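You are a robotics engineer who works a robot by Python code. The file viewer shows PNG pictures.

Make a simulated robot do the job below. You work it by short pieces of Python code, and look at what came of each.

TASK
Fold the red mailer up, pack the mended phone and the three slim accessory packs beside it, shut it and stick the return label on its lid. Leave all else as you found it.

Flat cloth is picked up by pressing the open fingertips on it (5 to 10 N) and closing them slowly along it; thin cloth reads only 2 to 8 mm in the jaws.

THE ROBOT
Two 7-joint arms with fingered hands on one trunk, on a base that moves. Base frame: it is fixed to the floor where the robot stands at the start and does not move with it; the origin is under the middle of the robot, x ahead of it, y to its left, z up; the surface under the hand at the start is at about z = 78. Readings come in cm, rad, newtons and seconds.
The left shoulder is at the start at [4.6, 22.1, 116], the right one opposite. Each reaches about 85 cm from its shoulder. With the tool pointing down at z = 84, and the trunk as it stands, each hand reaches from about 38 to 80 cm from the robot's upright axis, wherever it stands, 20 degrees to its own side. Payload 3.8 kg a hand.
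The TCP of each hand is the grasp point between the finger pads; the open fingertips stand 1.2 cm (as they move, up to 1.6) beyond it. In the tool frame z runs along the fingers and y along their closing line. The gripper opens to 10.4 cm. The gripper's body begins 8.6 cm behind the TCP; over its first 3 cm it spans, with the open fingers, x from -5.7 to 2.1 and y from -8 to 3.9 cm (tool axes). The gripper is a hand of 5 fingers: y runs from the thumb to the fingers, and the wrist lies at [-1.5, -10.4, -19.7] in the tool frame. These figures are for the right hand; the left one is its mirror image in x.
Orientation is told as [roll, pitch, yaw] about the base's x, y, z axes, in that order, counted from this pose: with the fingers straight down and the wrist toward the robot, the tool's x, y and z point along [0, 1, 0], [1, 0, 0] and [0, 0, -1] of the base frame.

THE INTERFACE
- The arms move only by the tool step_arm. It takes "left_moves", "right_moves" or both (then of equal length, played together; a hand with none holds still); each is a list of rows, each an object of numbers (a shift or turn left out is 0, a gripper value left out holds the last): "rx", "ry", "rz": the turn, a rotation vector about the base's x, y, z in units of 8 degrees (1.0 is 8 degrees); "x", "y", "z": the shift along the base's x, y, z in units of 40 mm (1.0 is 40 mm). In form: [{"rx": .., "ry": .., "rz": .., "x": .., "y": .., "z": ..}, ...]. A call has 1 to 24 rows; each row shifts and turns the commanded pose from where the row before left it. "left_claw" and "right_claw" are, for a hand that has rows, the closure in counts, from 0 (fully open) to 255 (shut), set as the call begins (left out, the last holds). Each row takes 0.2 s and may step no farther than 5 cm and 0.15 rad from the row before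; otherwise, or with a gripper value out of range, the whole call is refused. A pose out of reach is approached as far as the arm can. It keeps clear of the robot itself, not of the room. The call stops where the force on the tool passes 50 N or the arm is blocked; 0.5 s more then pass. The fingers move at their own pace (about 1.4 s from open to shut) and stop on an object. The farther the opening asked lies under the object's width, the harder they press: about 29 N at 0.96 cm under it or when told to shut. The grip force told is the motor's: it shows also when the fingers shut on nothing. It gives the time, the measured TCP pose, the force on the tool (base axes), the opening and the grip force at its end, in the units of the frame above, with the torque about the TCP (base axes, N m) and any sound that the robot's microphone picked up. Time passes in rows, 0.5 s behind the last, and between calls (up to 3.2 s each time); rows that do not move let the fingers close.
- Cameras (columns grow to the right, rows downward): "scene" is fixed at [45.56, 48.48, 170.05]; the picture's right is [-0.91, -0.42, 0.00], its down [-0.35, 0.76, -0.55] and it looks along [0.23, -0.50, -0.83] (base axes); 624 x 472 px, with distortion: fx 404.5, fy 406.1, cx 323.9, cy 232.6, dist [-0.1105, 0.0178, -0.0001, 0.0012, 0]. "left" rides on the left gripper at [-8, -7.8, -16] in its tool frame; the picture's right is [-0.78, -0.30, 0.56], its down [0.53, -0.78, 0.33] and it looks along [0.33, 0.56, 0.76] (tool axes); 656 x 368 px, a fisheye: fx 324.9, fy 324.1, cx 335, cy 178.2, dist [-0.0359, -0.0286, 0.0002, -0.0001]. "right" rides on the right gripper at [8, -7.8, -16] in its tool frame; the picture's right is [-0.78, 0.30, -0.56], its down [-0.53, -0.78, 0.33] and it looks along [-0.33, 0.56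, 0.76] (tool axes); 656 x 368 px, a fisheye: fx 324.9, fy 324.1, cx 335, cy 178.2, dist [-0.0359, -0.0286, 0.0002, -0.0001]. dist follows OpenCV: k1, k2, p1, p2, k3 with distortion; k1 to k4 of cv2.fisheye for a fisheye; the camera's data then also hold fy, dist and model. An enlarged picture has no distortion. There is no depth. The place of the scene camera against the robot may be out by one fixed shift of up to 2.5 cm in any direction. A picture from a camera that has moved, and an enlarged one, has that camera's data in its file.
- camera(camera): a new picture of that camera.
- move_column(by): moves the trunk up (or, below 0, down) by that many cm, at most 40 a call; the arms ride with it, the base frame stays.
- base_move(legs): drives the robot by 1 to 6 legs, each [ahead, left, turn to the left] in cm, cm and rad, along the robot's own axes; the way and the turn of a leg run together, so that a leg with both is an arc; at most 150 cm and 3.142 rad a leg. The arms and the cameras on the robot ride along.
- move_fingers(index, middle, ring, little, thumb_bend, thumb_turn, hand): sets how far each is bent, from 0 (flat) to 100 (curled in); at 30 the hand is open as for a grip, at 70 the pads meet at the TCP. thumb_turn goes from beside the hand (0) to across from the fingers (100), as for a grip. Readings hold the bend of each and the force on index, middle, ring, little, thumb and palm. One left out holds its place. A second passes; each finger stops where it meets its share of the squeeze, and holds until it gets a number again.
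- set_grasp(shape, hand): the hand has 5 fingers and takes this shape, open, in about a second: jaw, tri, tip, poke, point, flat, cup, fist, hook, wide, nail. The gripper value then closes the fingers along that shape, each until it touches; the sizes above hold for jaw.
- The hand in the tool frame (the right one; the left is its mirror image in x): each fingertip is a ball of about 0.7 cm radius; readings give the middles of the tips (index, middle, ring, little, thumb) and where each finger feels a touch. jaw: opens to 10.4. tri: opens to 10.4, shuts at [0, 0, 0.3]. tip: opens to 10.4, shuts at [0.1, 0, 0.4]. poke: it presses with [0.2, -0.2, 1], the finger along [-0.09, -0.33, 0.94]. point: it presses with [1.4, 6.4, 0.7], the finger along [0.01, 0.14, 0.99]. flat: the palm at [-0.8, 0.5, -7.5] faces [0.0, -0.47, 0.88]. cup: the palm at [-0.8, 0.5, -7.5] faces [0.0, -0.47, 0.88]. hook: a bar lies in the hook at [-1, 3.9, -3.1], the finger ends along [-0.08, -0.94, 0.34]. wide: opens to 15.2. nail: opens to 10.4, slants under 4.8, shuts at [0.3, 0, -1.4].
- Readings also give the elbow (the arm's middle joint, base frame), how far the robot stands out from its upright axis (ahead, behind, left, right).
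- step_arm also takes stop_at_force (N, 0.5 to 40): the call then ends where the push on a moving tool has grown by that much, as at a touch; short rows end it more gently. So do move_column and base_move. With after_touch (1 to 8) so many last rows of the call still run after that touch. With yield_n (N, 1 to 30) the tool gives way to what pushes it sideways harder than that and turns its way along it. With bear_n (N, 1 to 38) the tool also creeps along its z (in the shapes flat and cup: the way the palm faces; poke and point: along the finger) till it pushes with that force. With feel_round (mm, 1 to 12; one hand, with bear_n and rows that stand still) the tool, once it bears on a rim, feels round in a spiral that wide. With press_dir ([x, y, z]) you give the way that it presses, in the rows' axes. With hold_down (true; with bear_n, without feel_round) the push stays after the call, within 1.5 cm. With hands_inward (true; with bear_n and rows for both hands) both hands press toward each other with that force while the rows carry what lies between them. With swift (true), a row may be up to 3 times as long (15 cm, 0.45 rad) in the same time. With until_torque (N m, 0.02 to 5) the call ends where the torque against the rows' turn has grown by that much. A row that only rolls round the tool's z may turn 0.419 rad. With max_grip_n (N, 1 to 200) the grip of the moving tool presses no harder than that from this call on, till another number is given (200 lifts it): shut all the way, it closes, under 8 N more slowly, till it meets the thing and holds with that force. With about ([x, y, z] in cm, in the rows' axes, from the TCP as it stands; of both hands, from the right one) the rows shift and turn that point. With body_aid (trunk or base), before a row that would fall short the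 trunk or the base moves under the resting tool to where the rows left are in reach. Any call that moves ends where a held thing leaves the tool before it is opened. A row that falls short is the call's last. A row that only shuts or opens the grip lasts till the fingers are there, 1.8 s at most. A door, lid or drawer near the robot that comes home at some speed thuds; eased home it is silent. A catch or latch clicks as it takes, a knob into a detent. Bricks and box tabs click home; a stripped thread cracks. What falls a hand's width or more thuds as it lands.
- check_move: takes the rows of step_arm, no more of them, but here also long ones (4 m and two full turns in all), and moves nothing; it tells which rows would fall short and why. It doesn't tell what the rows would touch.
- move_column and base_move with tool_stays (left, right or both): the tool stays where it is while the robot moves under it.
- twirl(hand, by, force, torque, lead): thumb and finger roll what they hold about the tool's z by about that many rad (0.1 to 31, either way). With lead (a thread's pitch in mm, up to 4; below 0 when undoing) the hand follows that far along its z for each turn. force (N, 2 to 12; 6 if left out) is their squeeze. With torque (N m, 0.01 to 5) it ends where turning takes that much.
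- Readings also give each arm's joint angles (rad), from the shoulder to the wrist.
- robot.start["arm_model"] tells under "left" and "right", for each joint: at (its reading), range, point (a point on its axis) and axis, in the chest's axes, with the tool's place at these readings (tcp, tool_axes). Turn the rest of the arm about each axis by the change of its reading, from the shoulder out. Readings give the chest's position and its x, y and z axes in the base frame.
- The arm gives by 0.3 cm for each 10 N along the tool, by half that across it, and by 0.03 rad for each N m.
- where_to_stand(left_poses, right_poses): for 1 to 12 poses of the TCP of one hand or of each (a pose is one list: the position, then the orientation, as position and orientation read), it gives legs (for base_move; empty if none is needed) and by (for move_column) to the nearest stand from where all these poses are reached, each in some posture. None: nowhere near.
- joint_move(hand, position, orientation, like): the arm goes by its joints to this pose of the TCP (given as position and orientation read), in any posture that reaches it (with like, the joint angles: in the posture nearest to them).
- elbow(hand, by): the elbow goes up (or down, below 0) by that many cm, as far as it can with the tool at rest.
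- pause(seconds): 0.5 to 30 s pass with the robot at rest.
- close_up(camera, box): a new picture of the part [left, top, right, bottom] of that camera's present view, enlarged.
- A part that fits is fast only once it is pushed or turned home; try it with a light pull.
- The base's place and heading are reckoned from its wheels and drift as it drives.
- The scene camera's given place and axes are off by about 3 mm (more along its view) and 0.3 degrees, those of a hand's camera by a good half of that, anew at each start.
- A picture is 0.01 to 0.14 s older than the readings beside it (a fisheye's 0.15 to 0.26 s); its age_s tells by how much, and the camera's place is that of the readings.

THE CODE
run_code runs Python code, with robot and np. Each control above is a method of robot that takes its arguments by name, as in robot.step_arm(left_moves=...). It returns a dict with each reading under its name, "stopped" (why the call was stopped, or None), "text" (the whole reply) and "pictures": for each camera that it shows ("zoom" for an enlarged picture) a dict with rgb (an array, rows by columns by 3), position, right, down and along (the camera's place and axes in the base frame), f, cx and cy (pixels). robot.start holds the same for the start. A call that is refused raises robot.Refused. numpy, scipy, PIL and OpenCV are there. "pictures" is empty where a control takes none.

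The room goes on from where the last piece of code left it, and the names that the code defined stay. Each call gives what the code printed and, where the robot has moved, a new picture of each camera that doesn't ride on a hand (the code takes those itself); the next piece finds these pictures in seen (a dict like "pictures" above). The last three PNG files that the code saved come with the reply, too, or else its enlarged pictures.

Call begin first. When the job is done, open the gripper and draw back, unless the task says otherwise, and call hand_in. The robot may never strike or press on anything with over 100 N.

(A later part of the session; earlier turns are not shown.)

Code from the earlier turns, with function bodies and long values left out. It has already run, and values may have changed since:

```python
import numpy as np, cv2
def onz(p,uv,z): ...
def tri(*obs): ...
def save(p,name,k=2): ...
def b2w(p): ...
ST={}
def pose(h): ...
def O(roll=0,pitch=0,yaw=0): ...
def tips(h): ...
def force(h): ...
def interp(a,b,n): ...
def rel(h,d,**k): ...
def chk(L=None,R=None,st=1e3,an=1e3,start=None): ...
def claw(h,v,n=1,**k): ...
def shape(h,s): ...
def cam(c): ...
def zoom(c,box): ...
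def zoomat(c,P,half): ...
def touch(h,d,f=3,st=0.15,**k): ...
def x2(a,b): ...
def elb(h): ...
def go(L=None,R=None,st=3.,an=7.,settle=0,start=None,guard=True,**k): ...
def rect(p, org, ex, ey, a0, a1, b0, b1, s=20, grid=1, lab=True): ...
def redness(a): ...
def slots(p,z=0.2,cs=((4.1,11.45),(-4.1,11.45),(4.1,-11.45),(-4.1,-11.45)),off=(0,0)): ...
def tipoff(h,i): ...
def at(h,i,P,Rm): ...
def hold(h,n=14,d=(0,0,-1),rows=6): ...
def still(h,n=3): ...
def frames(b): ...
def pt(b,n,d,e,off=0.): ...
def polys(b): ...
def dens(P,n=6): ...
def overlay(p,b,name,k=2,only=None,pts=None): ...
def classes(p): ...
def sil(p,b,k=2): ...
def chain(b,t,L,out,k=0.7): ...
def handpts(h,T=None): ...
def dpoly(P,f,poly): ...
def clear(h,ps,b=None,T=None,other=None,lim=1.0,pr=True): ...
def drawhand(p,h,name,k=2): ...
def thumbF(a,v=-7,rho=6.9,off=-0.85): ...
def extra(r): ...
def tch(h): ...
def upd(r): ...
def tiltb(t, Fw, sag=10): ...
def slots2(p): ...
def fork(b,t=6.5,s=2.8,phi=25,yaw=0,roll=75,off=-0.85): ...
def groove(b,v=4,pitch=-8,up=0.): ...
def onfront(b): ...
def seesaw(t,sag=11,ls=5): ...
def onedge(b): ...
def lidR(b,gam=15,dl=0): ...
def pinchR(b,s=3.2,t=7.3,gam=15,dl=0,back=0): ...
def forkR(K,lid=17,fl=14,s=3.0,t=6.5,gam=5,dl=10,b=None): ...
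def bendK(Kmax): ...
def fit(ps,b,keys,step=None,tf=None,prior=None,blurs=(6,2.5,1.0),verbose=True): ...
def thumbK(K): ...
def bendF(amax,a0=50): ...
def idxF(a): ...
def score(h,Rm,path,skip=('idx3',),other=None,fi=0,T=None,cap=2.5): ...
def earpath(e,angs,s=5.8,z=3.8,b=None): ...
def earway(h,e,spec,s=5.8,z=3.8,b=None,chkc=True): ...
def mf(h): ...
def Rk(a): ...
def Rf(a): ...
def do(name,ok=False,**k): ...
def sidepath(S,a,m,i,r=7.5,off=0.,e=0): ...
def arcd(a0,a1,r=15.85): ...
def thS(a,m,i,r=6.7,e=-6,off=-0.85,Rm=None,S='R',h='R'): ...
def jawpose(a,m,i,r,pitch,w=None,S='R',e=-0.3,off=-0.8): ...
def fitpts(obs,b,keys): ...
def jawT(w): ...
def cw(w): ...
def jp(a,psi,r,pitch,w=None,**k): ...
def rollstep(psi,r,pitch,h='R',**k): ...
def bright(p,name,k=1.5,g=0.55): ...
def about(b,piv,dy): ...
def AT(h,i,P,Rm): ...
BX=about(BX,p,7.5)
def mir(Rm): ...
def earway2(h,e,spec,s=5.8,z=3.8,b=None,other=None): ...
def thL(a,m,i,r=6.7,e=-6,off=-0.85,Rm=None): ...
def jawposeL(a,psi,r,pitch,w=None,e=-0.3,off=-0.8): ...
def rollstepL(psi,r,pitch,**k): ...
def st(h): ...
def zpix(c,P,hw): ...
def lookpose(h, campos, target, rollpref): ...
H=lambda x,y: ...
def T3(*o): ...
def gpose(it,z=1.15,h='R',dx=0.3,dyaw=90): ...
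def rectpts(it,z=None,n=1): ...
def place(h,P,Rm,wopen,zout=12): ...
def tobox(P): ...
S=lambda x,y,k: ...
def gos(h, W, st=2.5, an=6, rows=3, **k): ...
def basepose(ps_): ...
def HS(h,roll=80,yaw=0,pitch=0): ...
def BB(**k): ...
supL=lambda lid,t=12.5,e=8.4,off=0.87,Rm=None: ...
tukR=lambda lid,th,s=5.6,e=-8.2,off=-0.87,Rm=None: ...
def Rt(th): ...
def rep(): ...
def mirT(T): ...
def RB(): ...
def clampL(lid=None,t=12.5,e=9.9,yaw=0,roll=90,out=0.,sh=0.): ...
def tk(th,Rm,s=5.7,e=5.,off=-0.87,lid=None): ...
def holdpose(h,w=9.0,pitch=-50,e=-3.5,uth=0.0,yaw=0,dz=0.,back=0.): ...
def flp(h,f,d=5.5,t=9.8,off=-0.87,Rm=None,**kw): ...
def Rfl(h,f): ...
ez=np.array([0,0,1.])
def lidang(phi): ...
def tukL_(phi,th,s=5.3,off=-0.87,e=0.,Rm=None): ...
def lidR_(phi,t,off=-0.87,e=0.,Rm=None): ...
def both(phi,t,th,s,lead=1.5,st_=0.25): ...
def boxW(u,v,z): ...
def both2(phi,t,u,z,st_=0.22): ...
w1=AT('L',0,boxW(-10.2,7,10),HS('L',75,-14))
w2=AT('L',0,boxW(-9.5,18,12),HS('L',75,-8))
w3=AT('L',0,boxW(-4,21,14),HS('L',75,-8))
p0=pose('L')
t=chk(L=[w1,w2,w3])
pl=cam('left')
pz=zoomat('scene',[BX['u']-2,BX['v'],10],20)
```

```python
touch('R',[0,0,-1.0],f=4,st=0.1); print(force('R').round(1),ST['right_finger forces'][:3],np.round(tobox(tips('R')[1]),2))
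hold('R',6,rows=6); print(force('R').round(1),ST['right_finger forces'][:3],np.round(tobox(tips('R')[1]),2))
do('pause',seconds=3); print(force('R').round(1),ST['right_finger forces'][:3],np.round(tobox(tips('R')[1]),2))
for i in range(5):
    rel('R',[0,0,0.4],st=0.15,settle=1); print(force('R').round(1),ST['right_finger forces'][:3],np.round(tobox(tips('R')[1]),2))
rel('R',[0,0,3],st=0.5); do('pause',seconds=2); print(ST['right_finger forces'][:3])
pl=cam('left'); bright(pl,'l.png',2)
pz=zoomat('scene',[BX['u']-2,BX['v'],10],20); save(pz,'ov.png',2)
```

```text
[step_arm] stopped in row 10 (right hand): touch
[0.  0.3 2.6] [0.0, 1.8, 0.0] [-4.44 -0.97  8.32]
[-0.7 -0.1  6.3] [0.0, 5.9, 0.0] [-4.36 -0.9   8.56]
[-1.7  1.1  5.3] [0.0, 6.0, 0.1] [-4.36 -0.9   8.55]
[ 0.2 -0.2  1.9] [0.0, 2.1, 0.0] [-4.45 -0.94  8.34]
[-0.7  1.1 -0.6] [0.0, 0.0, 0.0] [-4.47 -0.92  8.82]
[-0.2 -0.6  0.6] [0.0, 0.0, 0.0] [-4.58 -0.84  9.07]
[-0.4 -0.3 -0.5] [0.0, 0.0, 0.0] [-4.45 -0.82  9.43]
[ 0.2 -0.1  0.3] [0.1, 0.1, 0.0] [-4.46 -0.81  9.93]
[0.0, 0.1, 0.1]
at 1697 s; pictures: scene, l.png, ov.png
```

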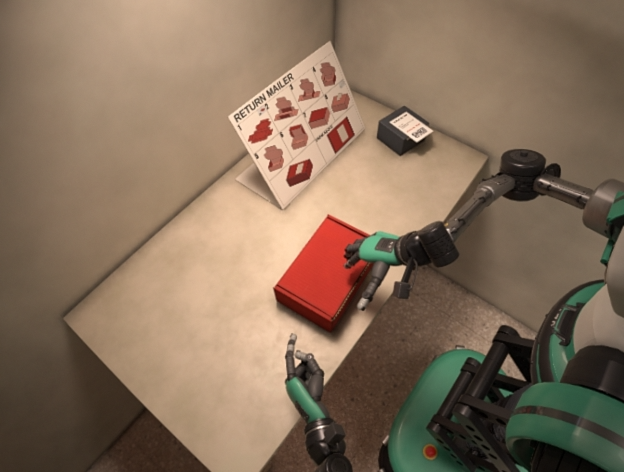

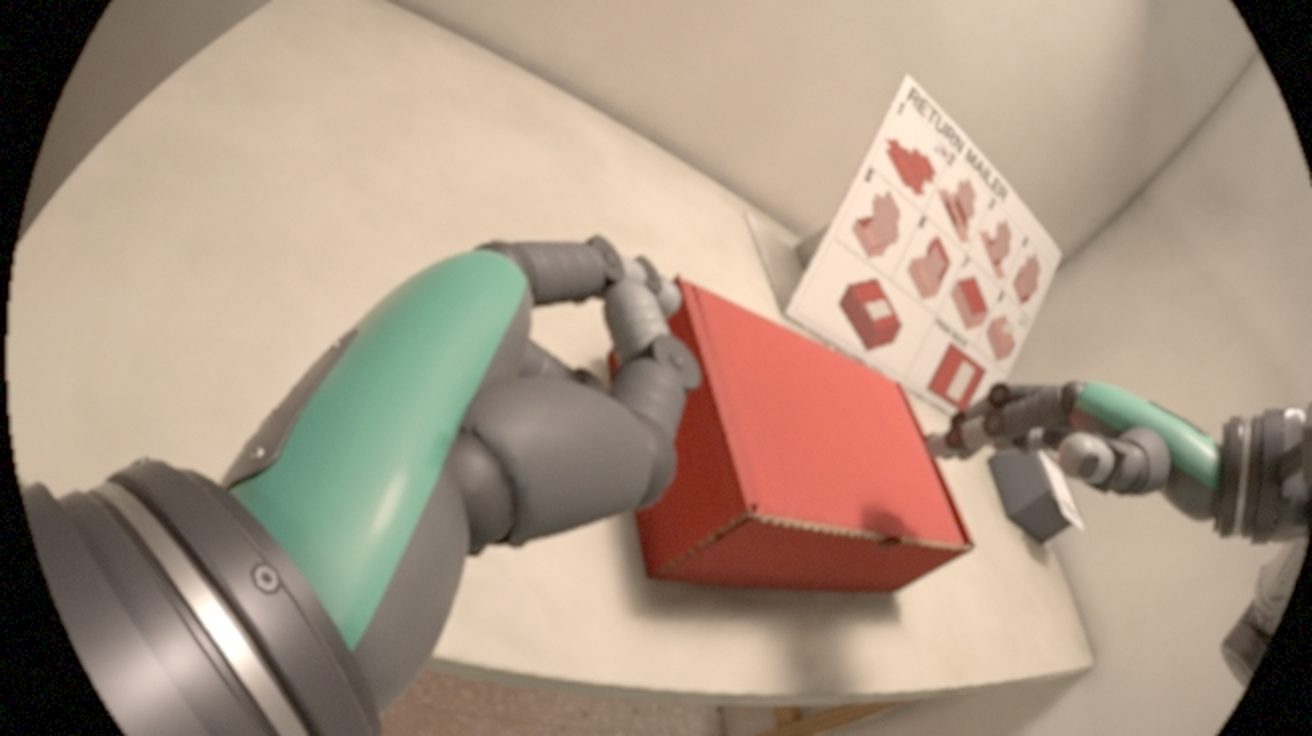

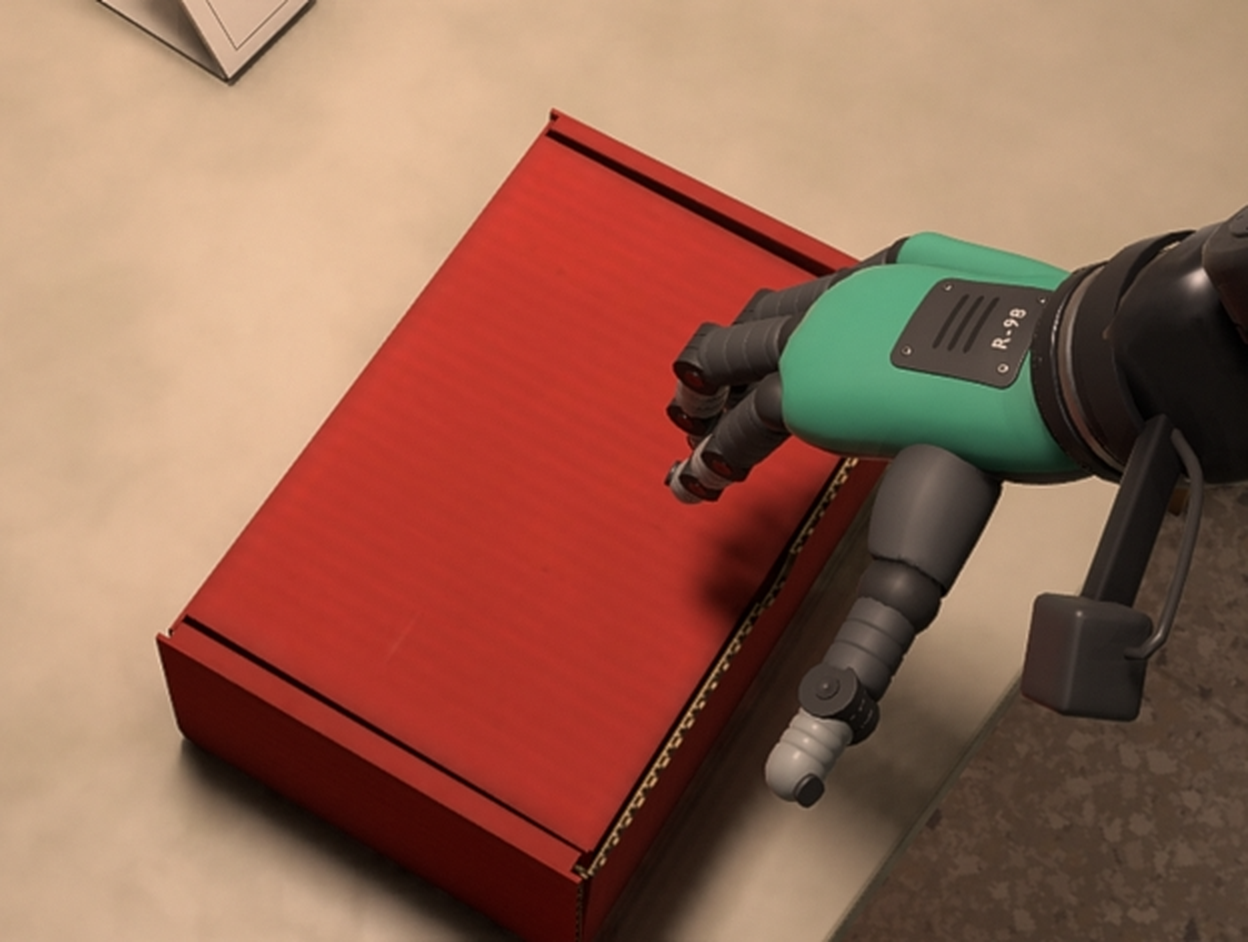

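```python
BX.update(lid=92.5,tuck=88,fL=88,fR=88,F=89)
gos('R',[(pose('R')[0]+[2,-3,8],None)]); shape('R','jaw'); 
for i in range(2): claw('R',0,n=4)
print(ST['right_fingertips'])
save(zoom('scene',[318,88,372,160]),'c.png',2)
pd=zoomat('scene',[4,-67,6],13); save(pd,'d.png',2)
pr_=cam('right'); save(pr_,'r.png',2)
```

```text
[[0.64, 5.7, 0.27], [-1.12, 6.04, 0.38], [-2.74, 5.88, 0.0], [-4.24, 5.3, -1.82], [0.01, -5.98, 0.1]]
at 1704 s; pictures: scene, c.png, d.png, r.png
```

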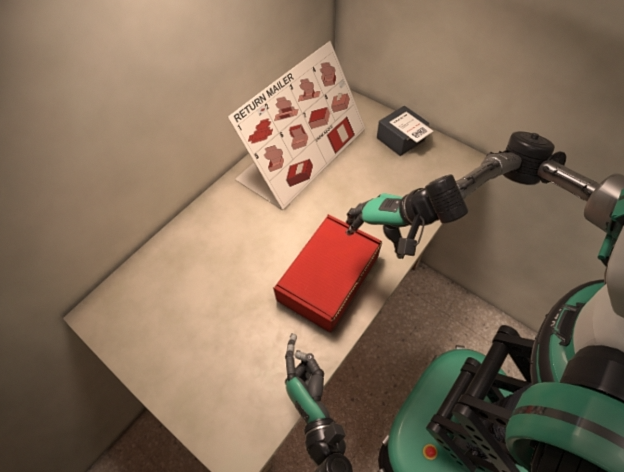

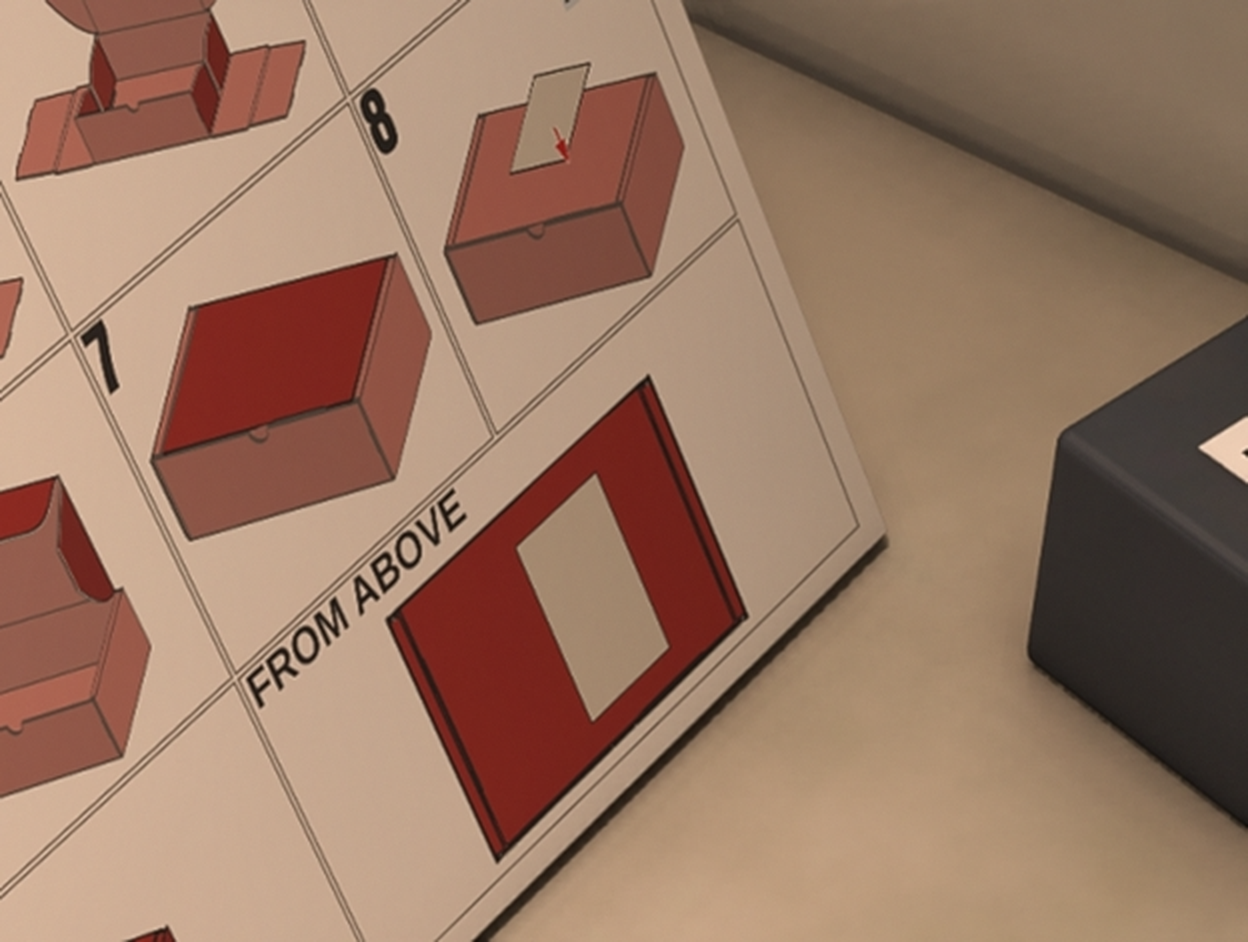

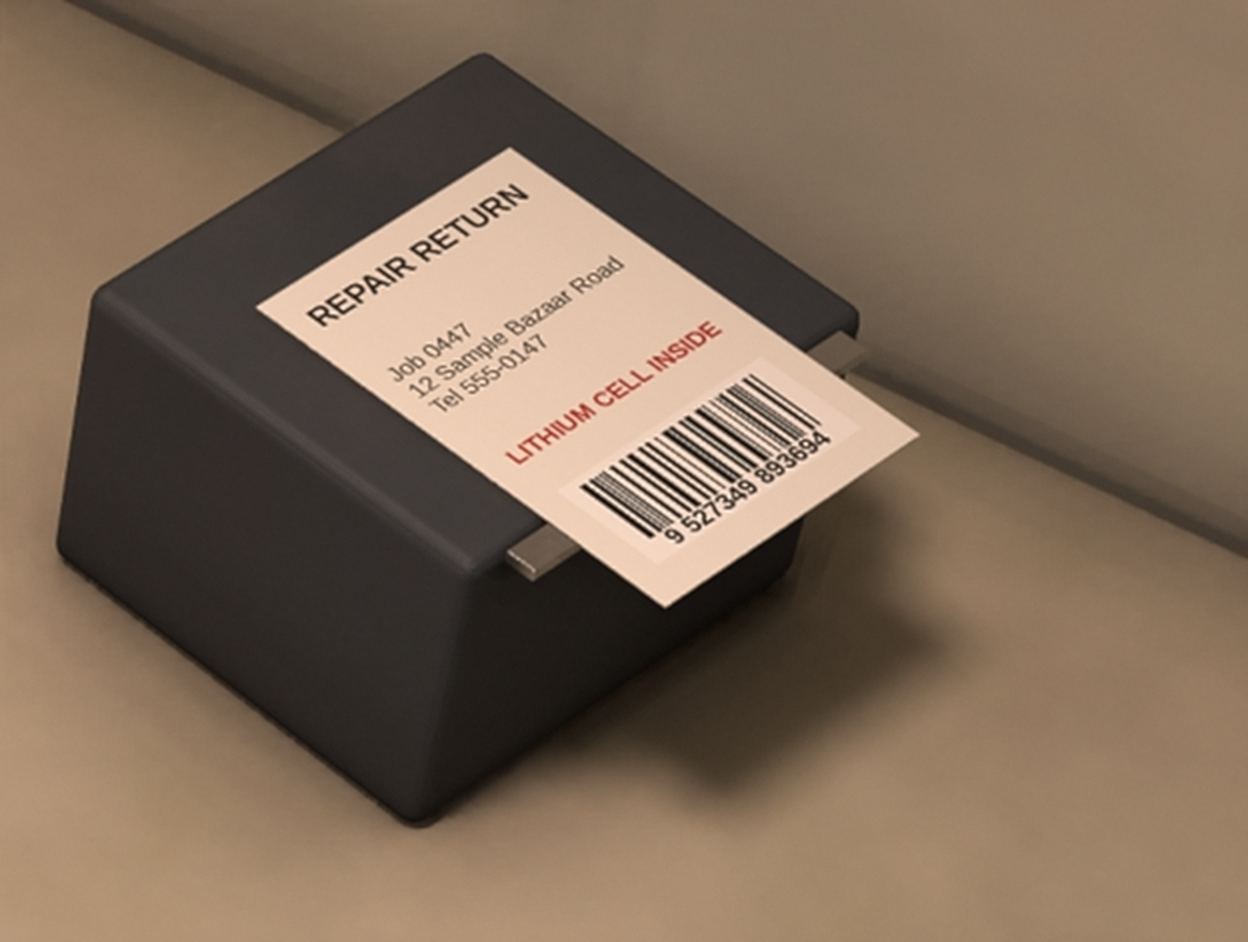

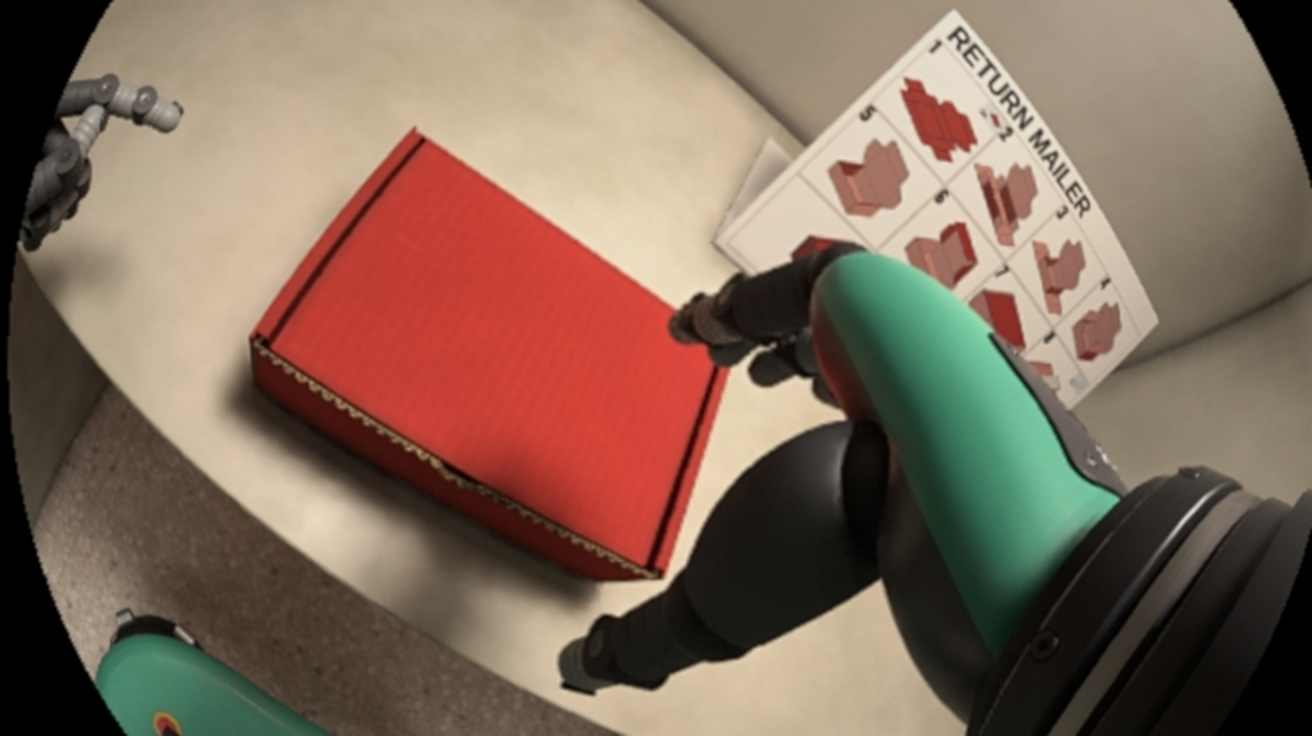

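```python
src=np.float32([(387,620),(649,377),(747,617),(498,860)]); dst=np.float32([(8.0,12.2),(8.0,-12.2),(-8.0,-12.2),(-8.0,12.2)])
Hm=cv2.getPerspectiveTransform(src,dst); lab=cv2.perspectiveTransform(np.float32([[(517,547),(596,474),(668,647),(593,721)]]),Hm)[0]
print('card label',np.round(lab,2).tolist(),lab.mean(0))
LP=dict(fl=(256,306),fr=(510,147),nr=(921,434),nl=(666,608))
LC={k:onz(pd,H(*v),7.85) for k,v in LP.items()}; print({k:np.round(v,2).tolist() for k,v in LC.items()})
for k,v in dict(peelL=(533,579),peelR=(868,350),bodyL=(470,570)).items(): print(k,np.round(onz(pd,H(*v),7.7),2))
ax=(LC['fl']+LC['fr']-LC['nl']-LC['nr'])/2; LY=np.degrees(np.arctan2(ax[1],ax[0])); print('yaw',LY,np.linalg.norm(ax),np.linalg.norm(LC['nl']-LC['nr']))
ax/=np.linalg.norm(ax); N0=(LC['nl']+LC['nr'])/2; lx=np.cross(ez,ax)
RP=O(0,-66,LY)
def labpose(back=0.,dz=0.,depth=1.2,Rm=None):
    Rm=RP if Rm is None else Rm
    return (N0+ax*(depth-back)+ez*dz+lx*0.2-Rm@np.array([0,0,0.35]),Rm)
p0=pose('R'); v1=(np.array([-9,-42,22.]),O(0,-35,-5)); v2=labpose(back=7,dz=7)
print(chk(R=[v1,v2,labpose(back=5),labpose()])[:400])
clear('R',labpose(),BX,T=jawT(3),lim=3)
```

```text
card label [[5.809999942779541, 1.7000000476837158], [5.78000020980835, -5.739999771118164], [-5.710000038146973, -5.670000076293945], [-5.769999980926514, 1.7100000381469727]] [ 0.03 -2.  ]
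{'fl': [11.78, -65.04, 7.85], 'fr': [10.11, -72.47, 7.85], 'nr': [-1.03, -69.92, 7.85], 'nl': [0.62, -62.44, 7.85]}
peelL [  3.2  -61.71   7.7 ]
peelR [  1.1  -71.65   7.7 ]
bodyL [  4.34 -61.17   7.7 ]
yaw -13.019936597163836 11.444470010075067 7.662737621409417
every row is in reach | right fingertips at the last pose, as now bent (base frame): [[59.7, -47.5, 91.0], [59.2, -49.1, 91.2], [58.2, -50.4, 91.3], [55.9, -51.1, 91.7], [55.0, -46.0, 80.4]]
    R [  0.7 -66.2   8. ] table/wrist:2.79
at 1706 s; pictures: scene
```

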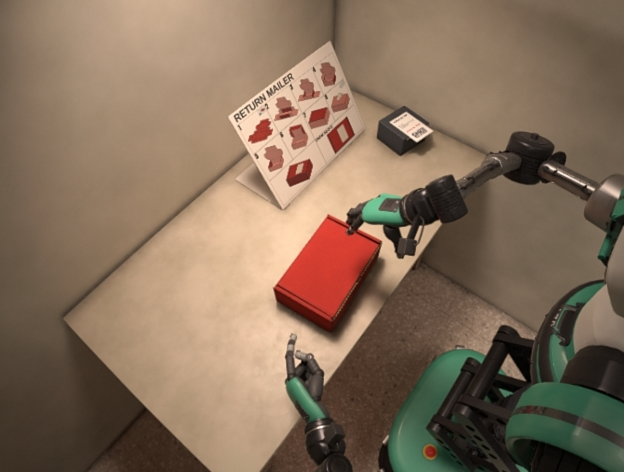

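```python
shape('R','tri'); claw('R',cw(4.0),n=4); print(ST['right_fingertips'],ST['right_gripper_width'])
gos('R',[v1],st=2.2); print(b2w(ST['right_elbow']).round(1),ST['right_joint angles'])
gos('R',[v2],st=2.0,rows=2); print(b2w(ST['right_elbow']).round(1),ST['right_joint angles'],force('R').round(1))
still('R',2); pr_=cam('right'); save(pr_,'r.png',2)
```

```text
[[0.91, 2.71, 0.46], [-0.9, 2.76, 0.44], [-2.56, -0.73, -5.55], [-3.61, -0.77, -6.09], [0.0, -2.81, 0.23]] 3.84
elbow lowered [-42. -66.  32.] [-44. -64.  24.]
elbow lowered [-49. -68.  29.] [-51. -65.  23.]
[-50.5 -64.9  22.7] [0.278, 1.033, -0.286, 2.443, 0.087, -1.169, 1.038]
[-58.1 -47.9   9.5] [-0.065, 0.234, 0.461, 1.854, -1.044, 0.148, 1.375] [-1.2  0.4 -0.1]
at 1724 s; pictures: scene, r.png
```

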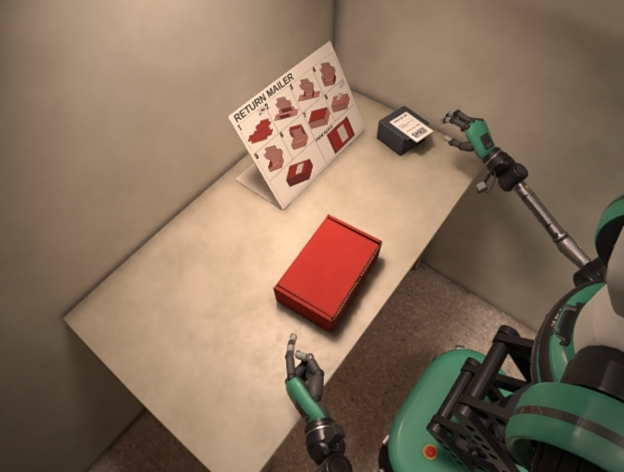

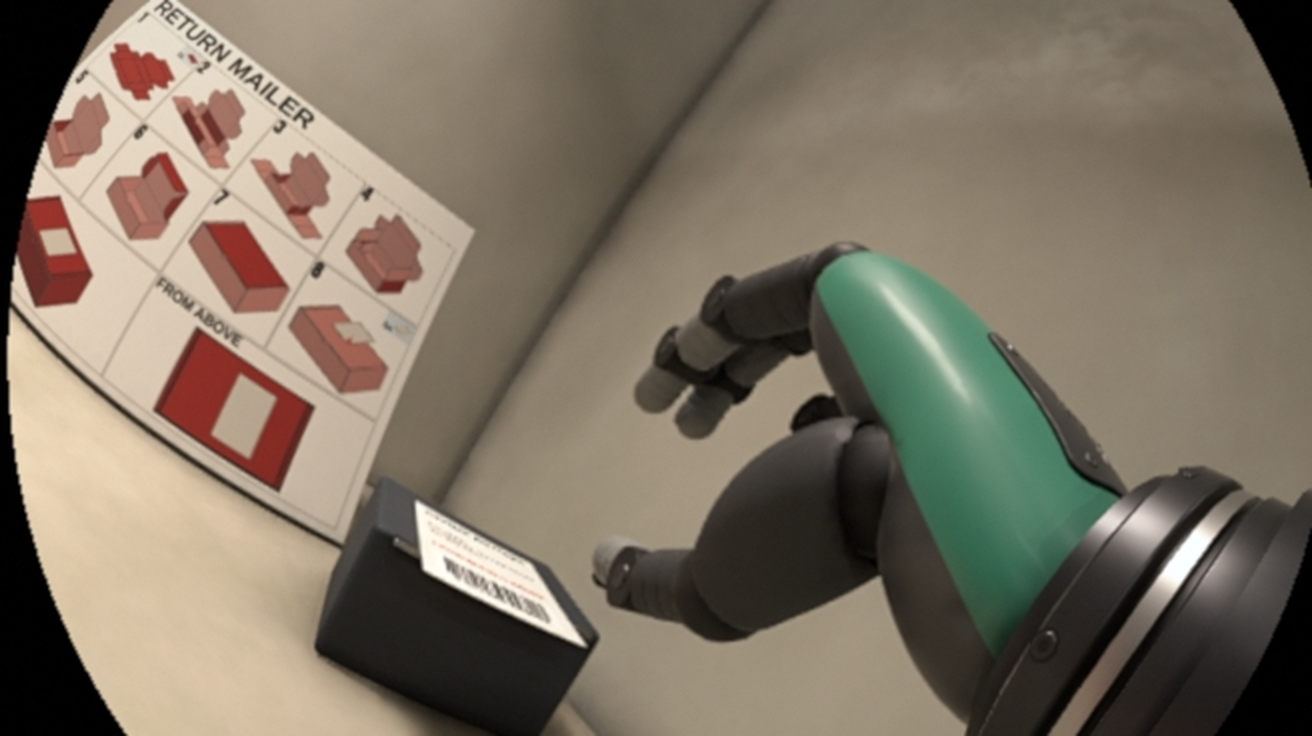

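```python
save(zoom('right',[135,135,215,205]),'c.png',2)
z1=zoom('right',[185,235,305,335]); overlay(z1,BX,'z1.png',k=2,only=[],pts=list(LC.values()))
gos('R',[labpose(back=4.0,dz=0.0)],st=1.5,rows=2); still('R',3); print(b2w(ST['right_elbow']).round(1),force('R').round(1))
z2=zpix('right',N0+ax*1.5,60); overlay(z2,BX,'z2.png',k=2,only=[],pts=list(LC.values()))
```

```text
[-52.2 -42.6   8.8] [ 0.2 -0.1 -0.2]
at 1727 s; pictures: scene, c.png, z1.png, z2.png
```

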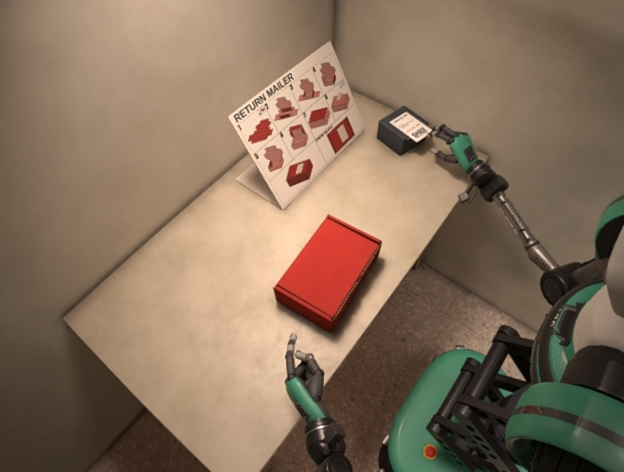

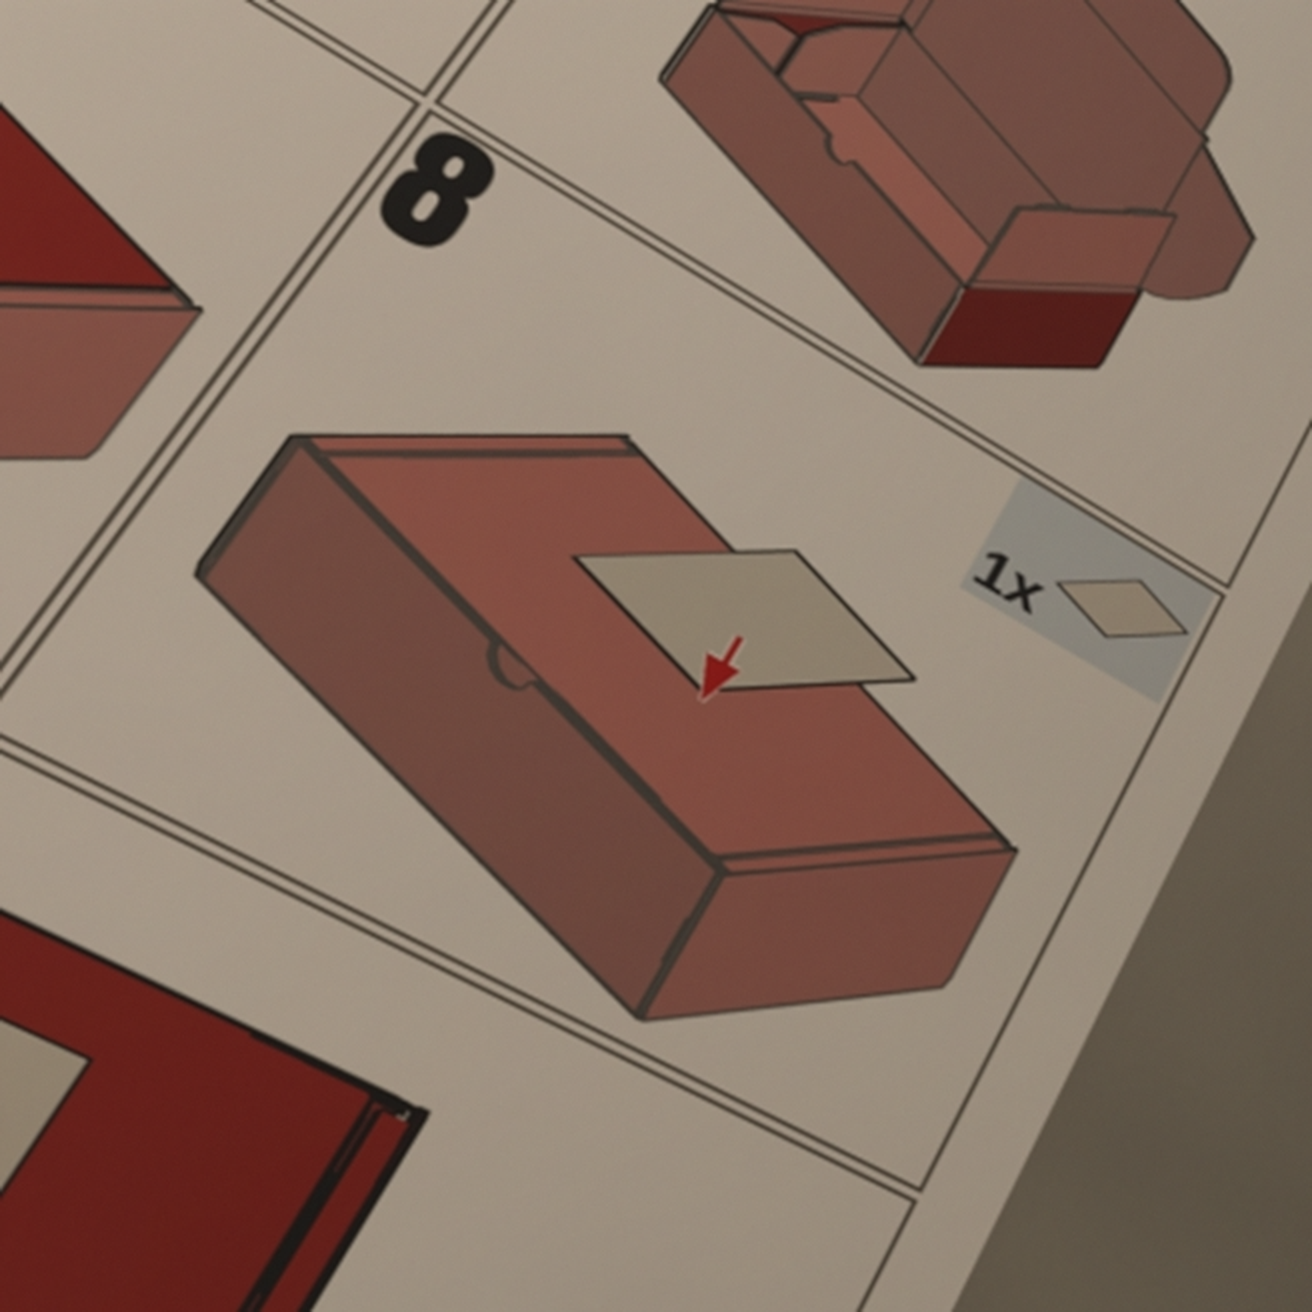

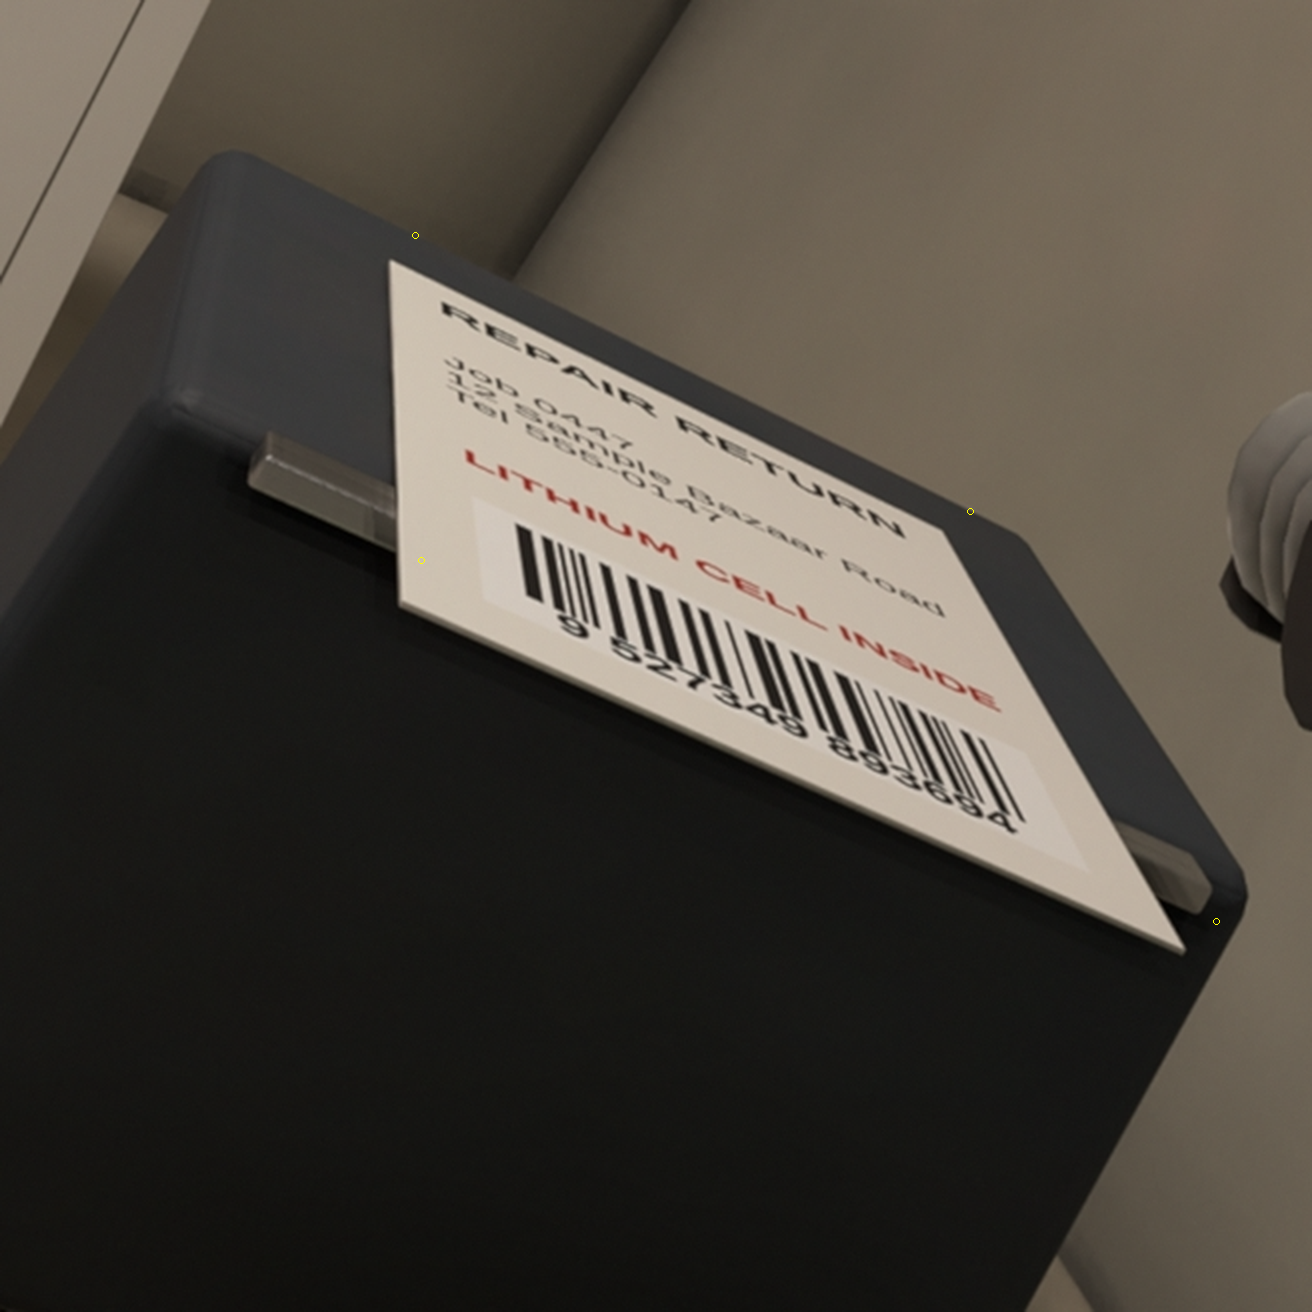

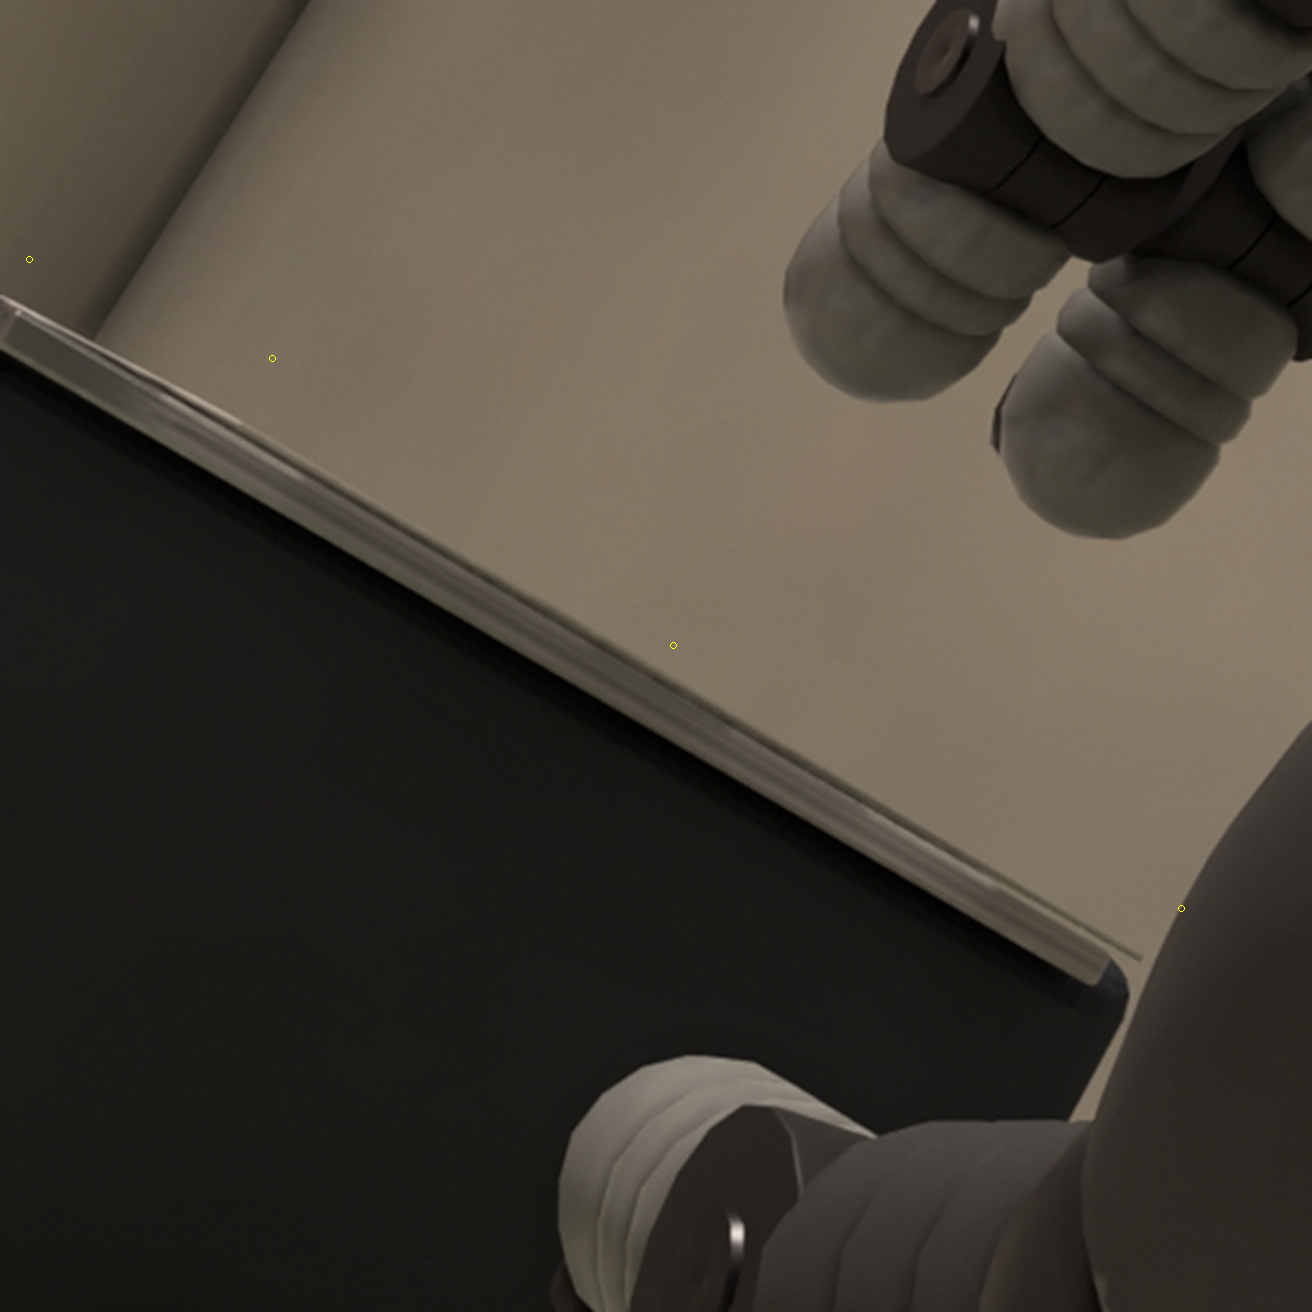

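```python
Z1=dict(fl=(390,260),fr=(942,527),nr=(1185,951),nl=(401,605))
for k in Z1:
    print(k,tri((z1,H(*Z1[k])),(pd,H(*LP[k]))))
print(tri((z1,H(*Z1['nr'])),(z2,H(1141,959))), tri((pd,H(*LP['nr'])),(z2,H(1141,959))))
print('cam z',z2['position'],z1['position'])
print(tri((z1,H(262,455)),(pd,H(535,576))), tri((z1,H(1213,889)),(z2,H(1111,958))))
```

```text
fl (array([ 11.89, -65.11,   7.57]), [0.16, 0.16])
fr (array([ 10.21, -72.46,   7.63]), [0.18, 0.18])
nr (array([ -0.91, -70.02,   7.57]), [0.15, 0.15])
nl (array([  0.72, -62.62,   7.53]), [0.11, 0.11])
(array([ -0.72, -70.07,   7.41]), [0.03, 0.03]) (array([ -0.84, -70.17,   7.48]), [0.14, 0.14])
cam z [-18.6  -53.33   7.16] [-21.5  -52.83  14.45]
(array([  3.29, -61.92,   7.46]), [0.09, 0.09]) (array([  1.37, -71.73,   7.33]), [0.03, 0.03])
at 1727 s; pictures: none, as the robot has not moved
```

```python
LC={k:onz(z1,H(*v),7.42) for k,v in Z1.items()}; print({k:np.round(v,2).tolist() for k,v in LC.items()})
N0=np.array([0.08,-66.33,7.42]); RP=O(0,-67,LY)
def labpose(back=0.,dz=0.,depth=1.5,Rm=None):
    Rm=RP if Rm is None else Rm
    return (N0+ax*(depth-back)+ez*dz-Rm@np.array([0,0,0.35]),Rm)
clear('R',labpose(),BX,lim=3)
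go(R=labpose(back=3.5),st=0.8); claw('R',cw(2.6),n=3)
go(R=labpose(),st=0.4,stop_at_force=2.5); still('R',3); st('R')
z2=zpix('right',N0+ax*1.5,60); save(z2,'z2.png',2); save(zoomat('scene',[2,-66,7],10),'d.png',2)
```

```text
{'fl': [12.07, -65.06, 7.42], 'fr': [10.66, -72.58, 7.42], 'nr': [-0.71, -70.04, 7.42], 'nl': [0.83, -62.59, 7.42]}
    R [  1.2 -66.6   7.6] table/wrist:1.81
[  1.19 -66.59   7.62] w 2.62 [-0.5  0.6  0.2] [0.0, 0.0, 0.1, 0.0, 0.1, 0.0]
at 1732 s; pictures: scene, z2.png, d.png
```

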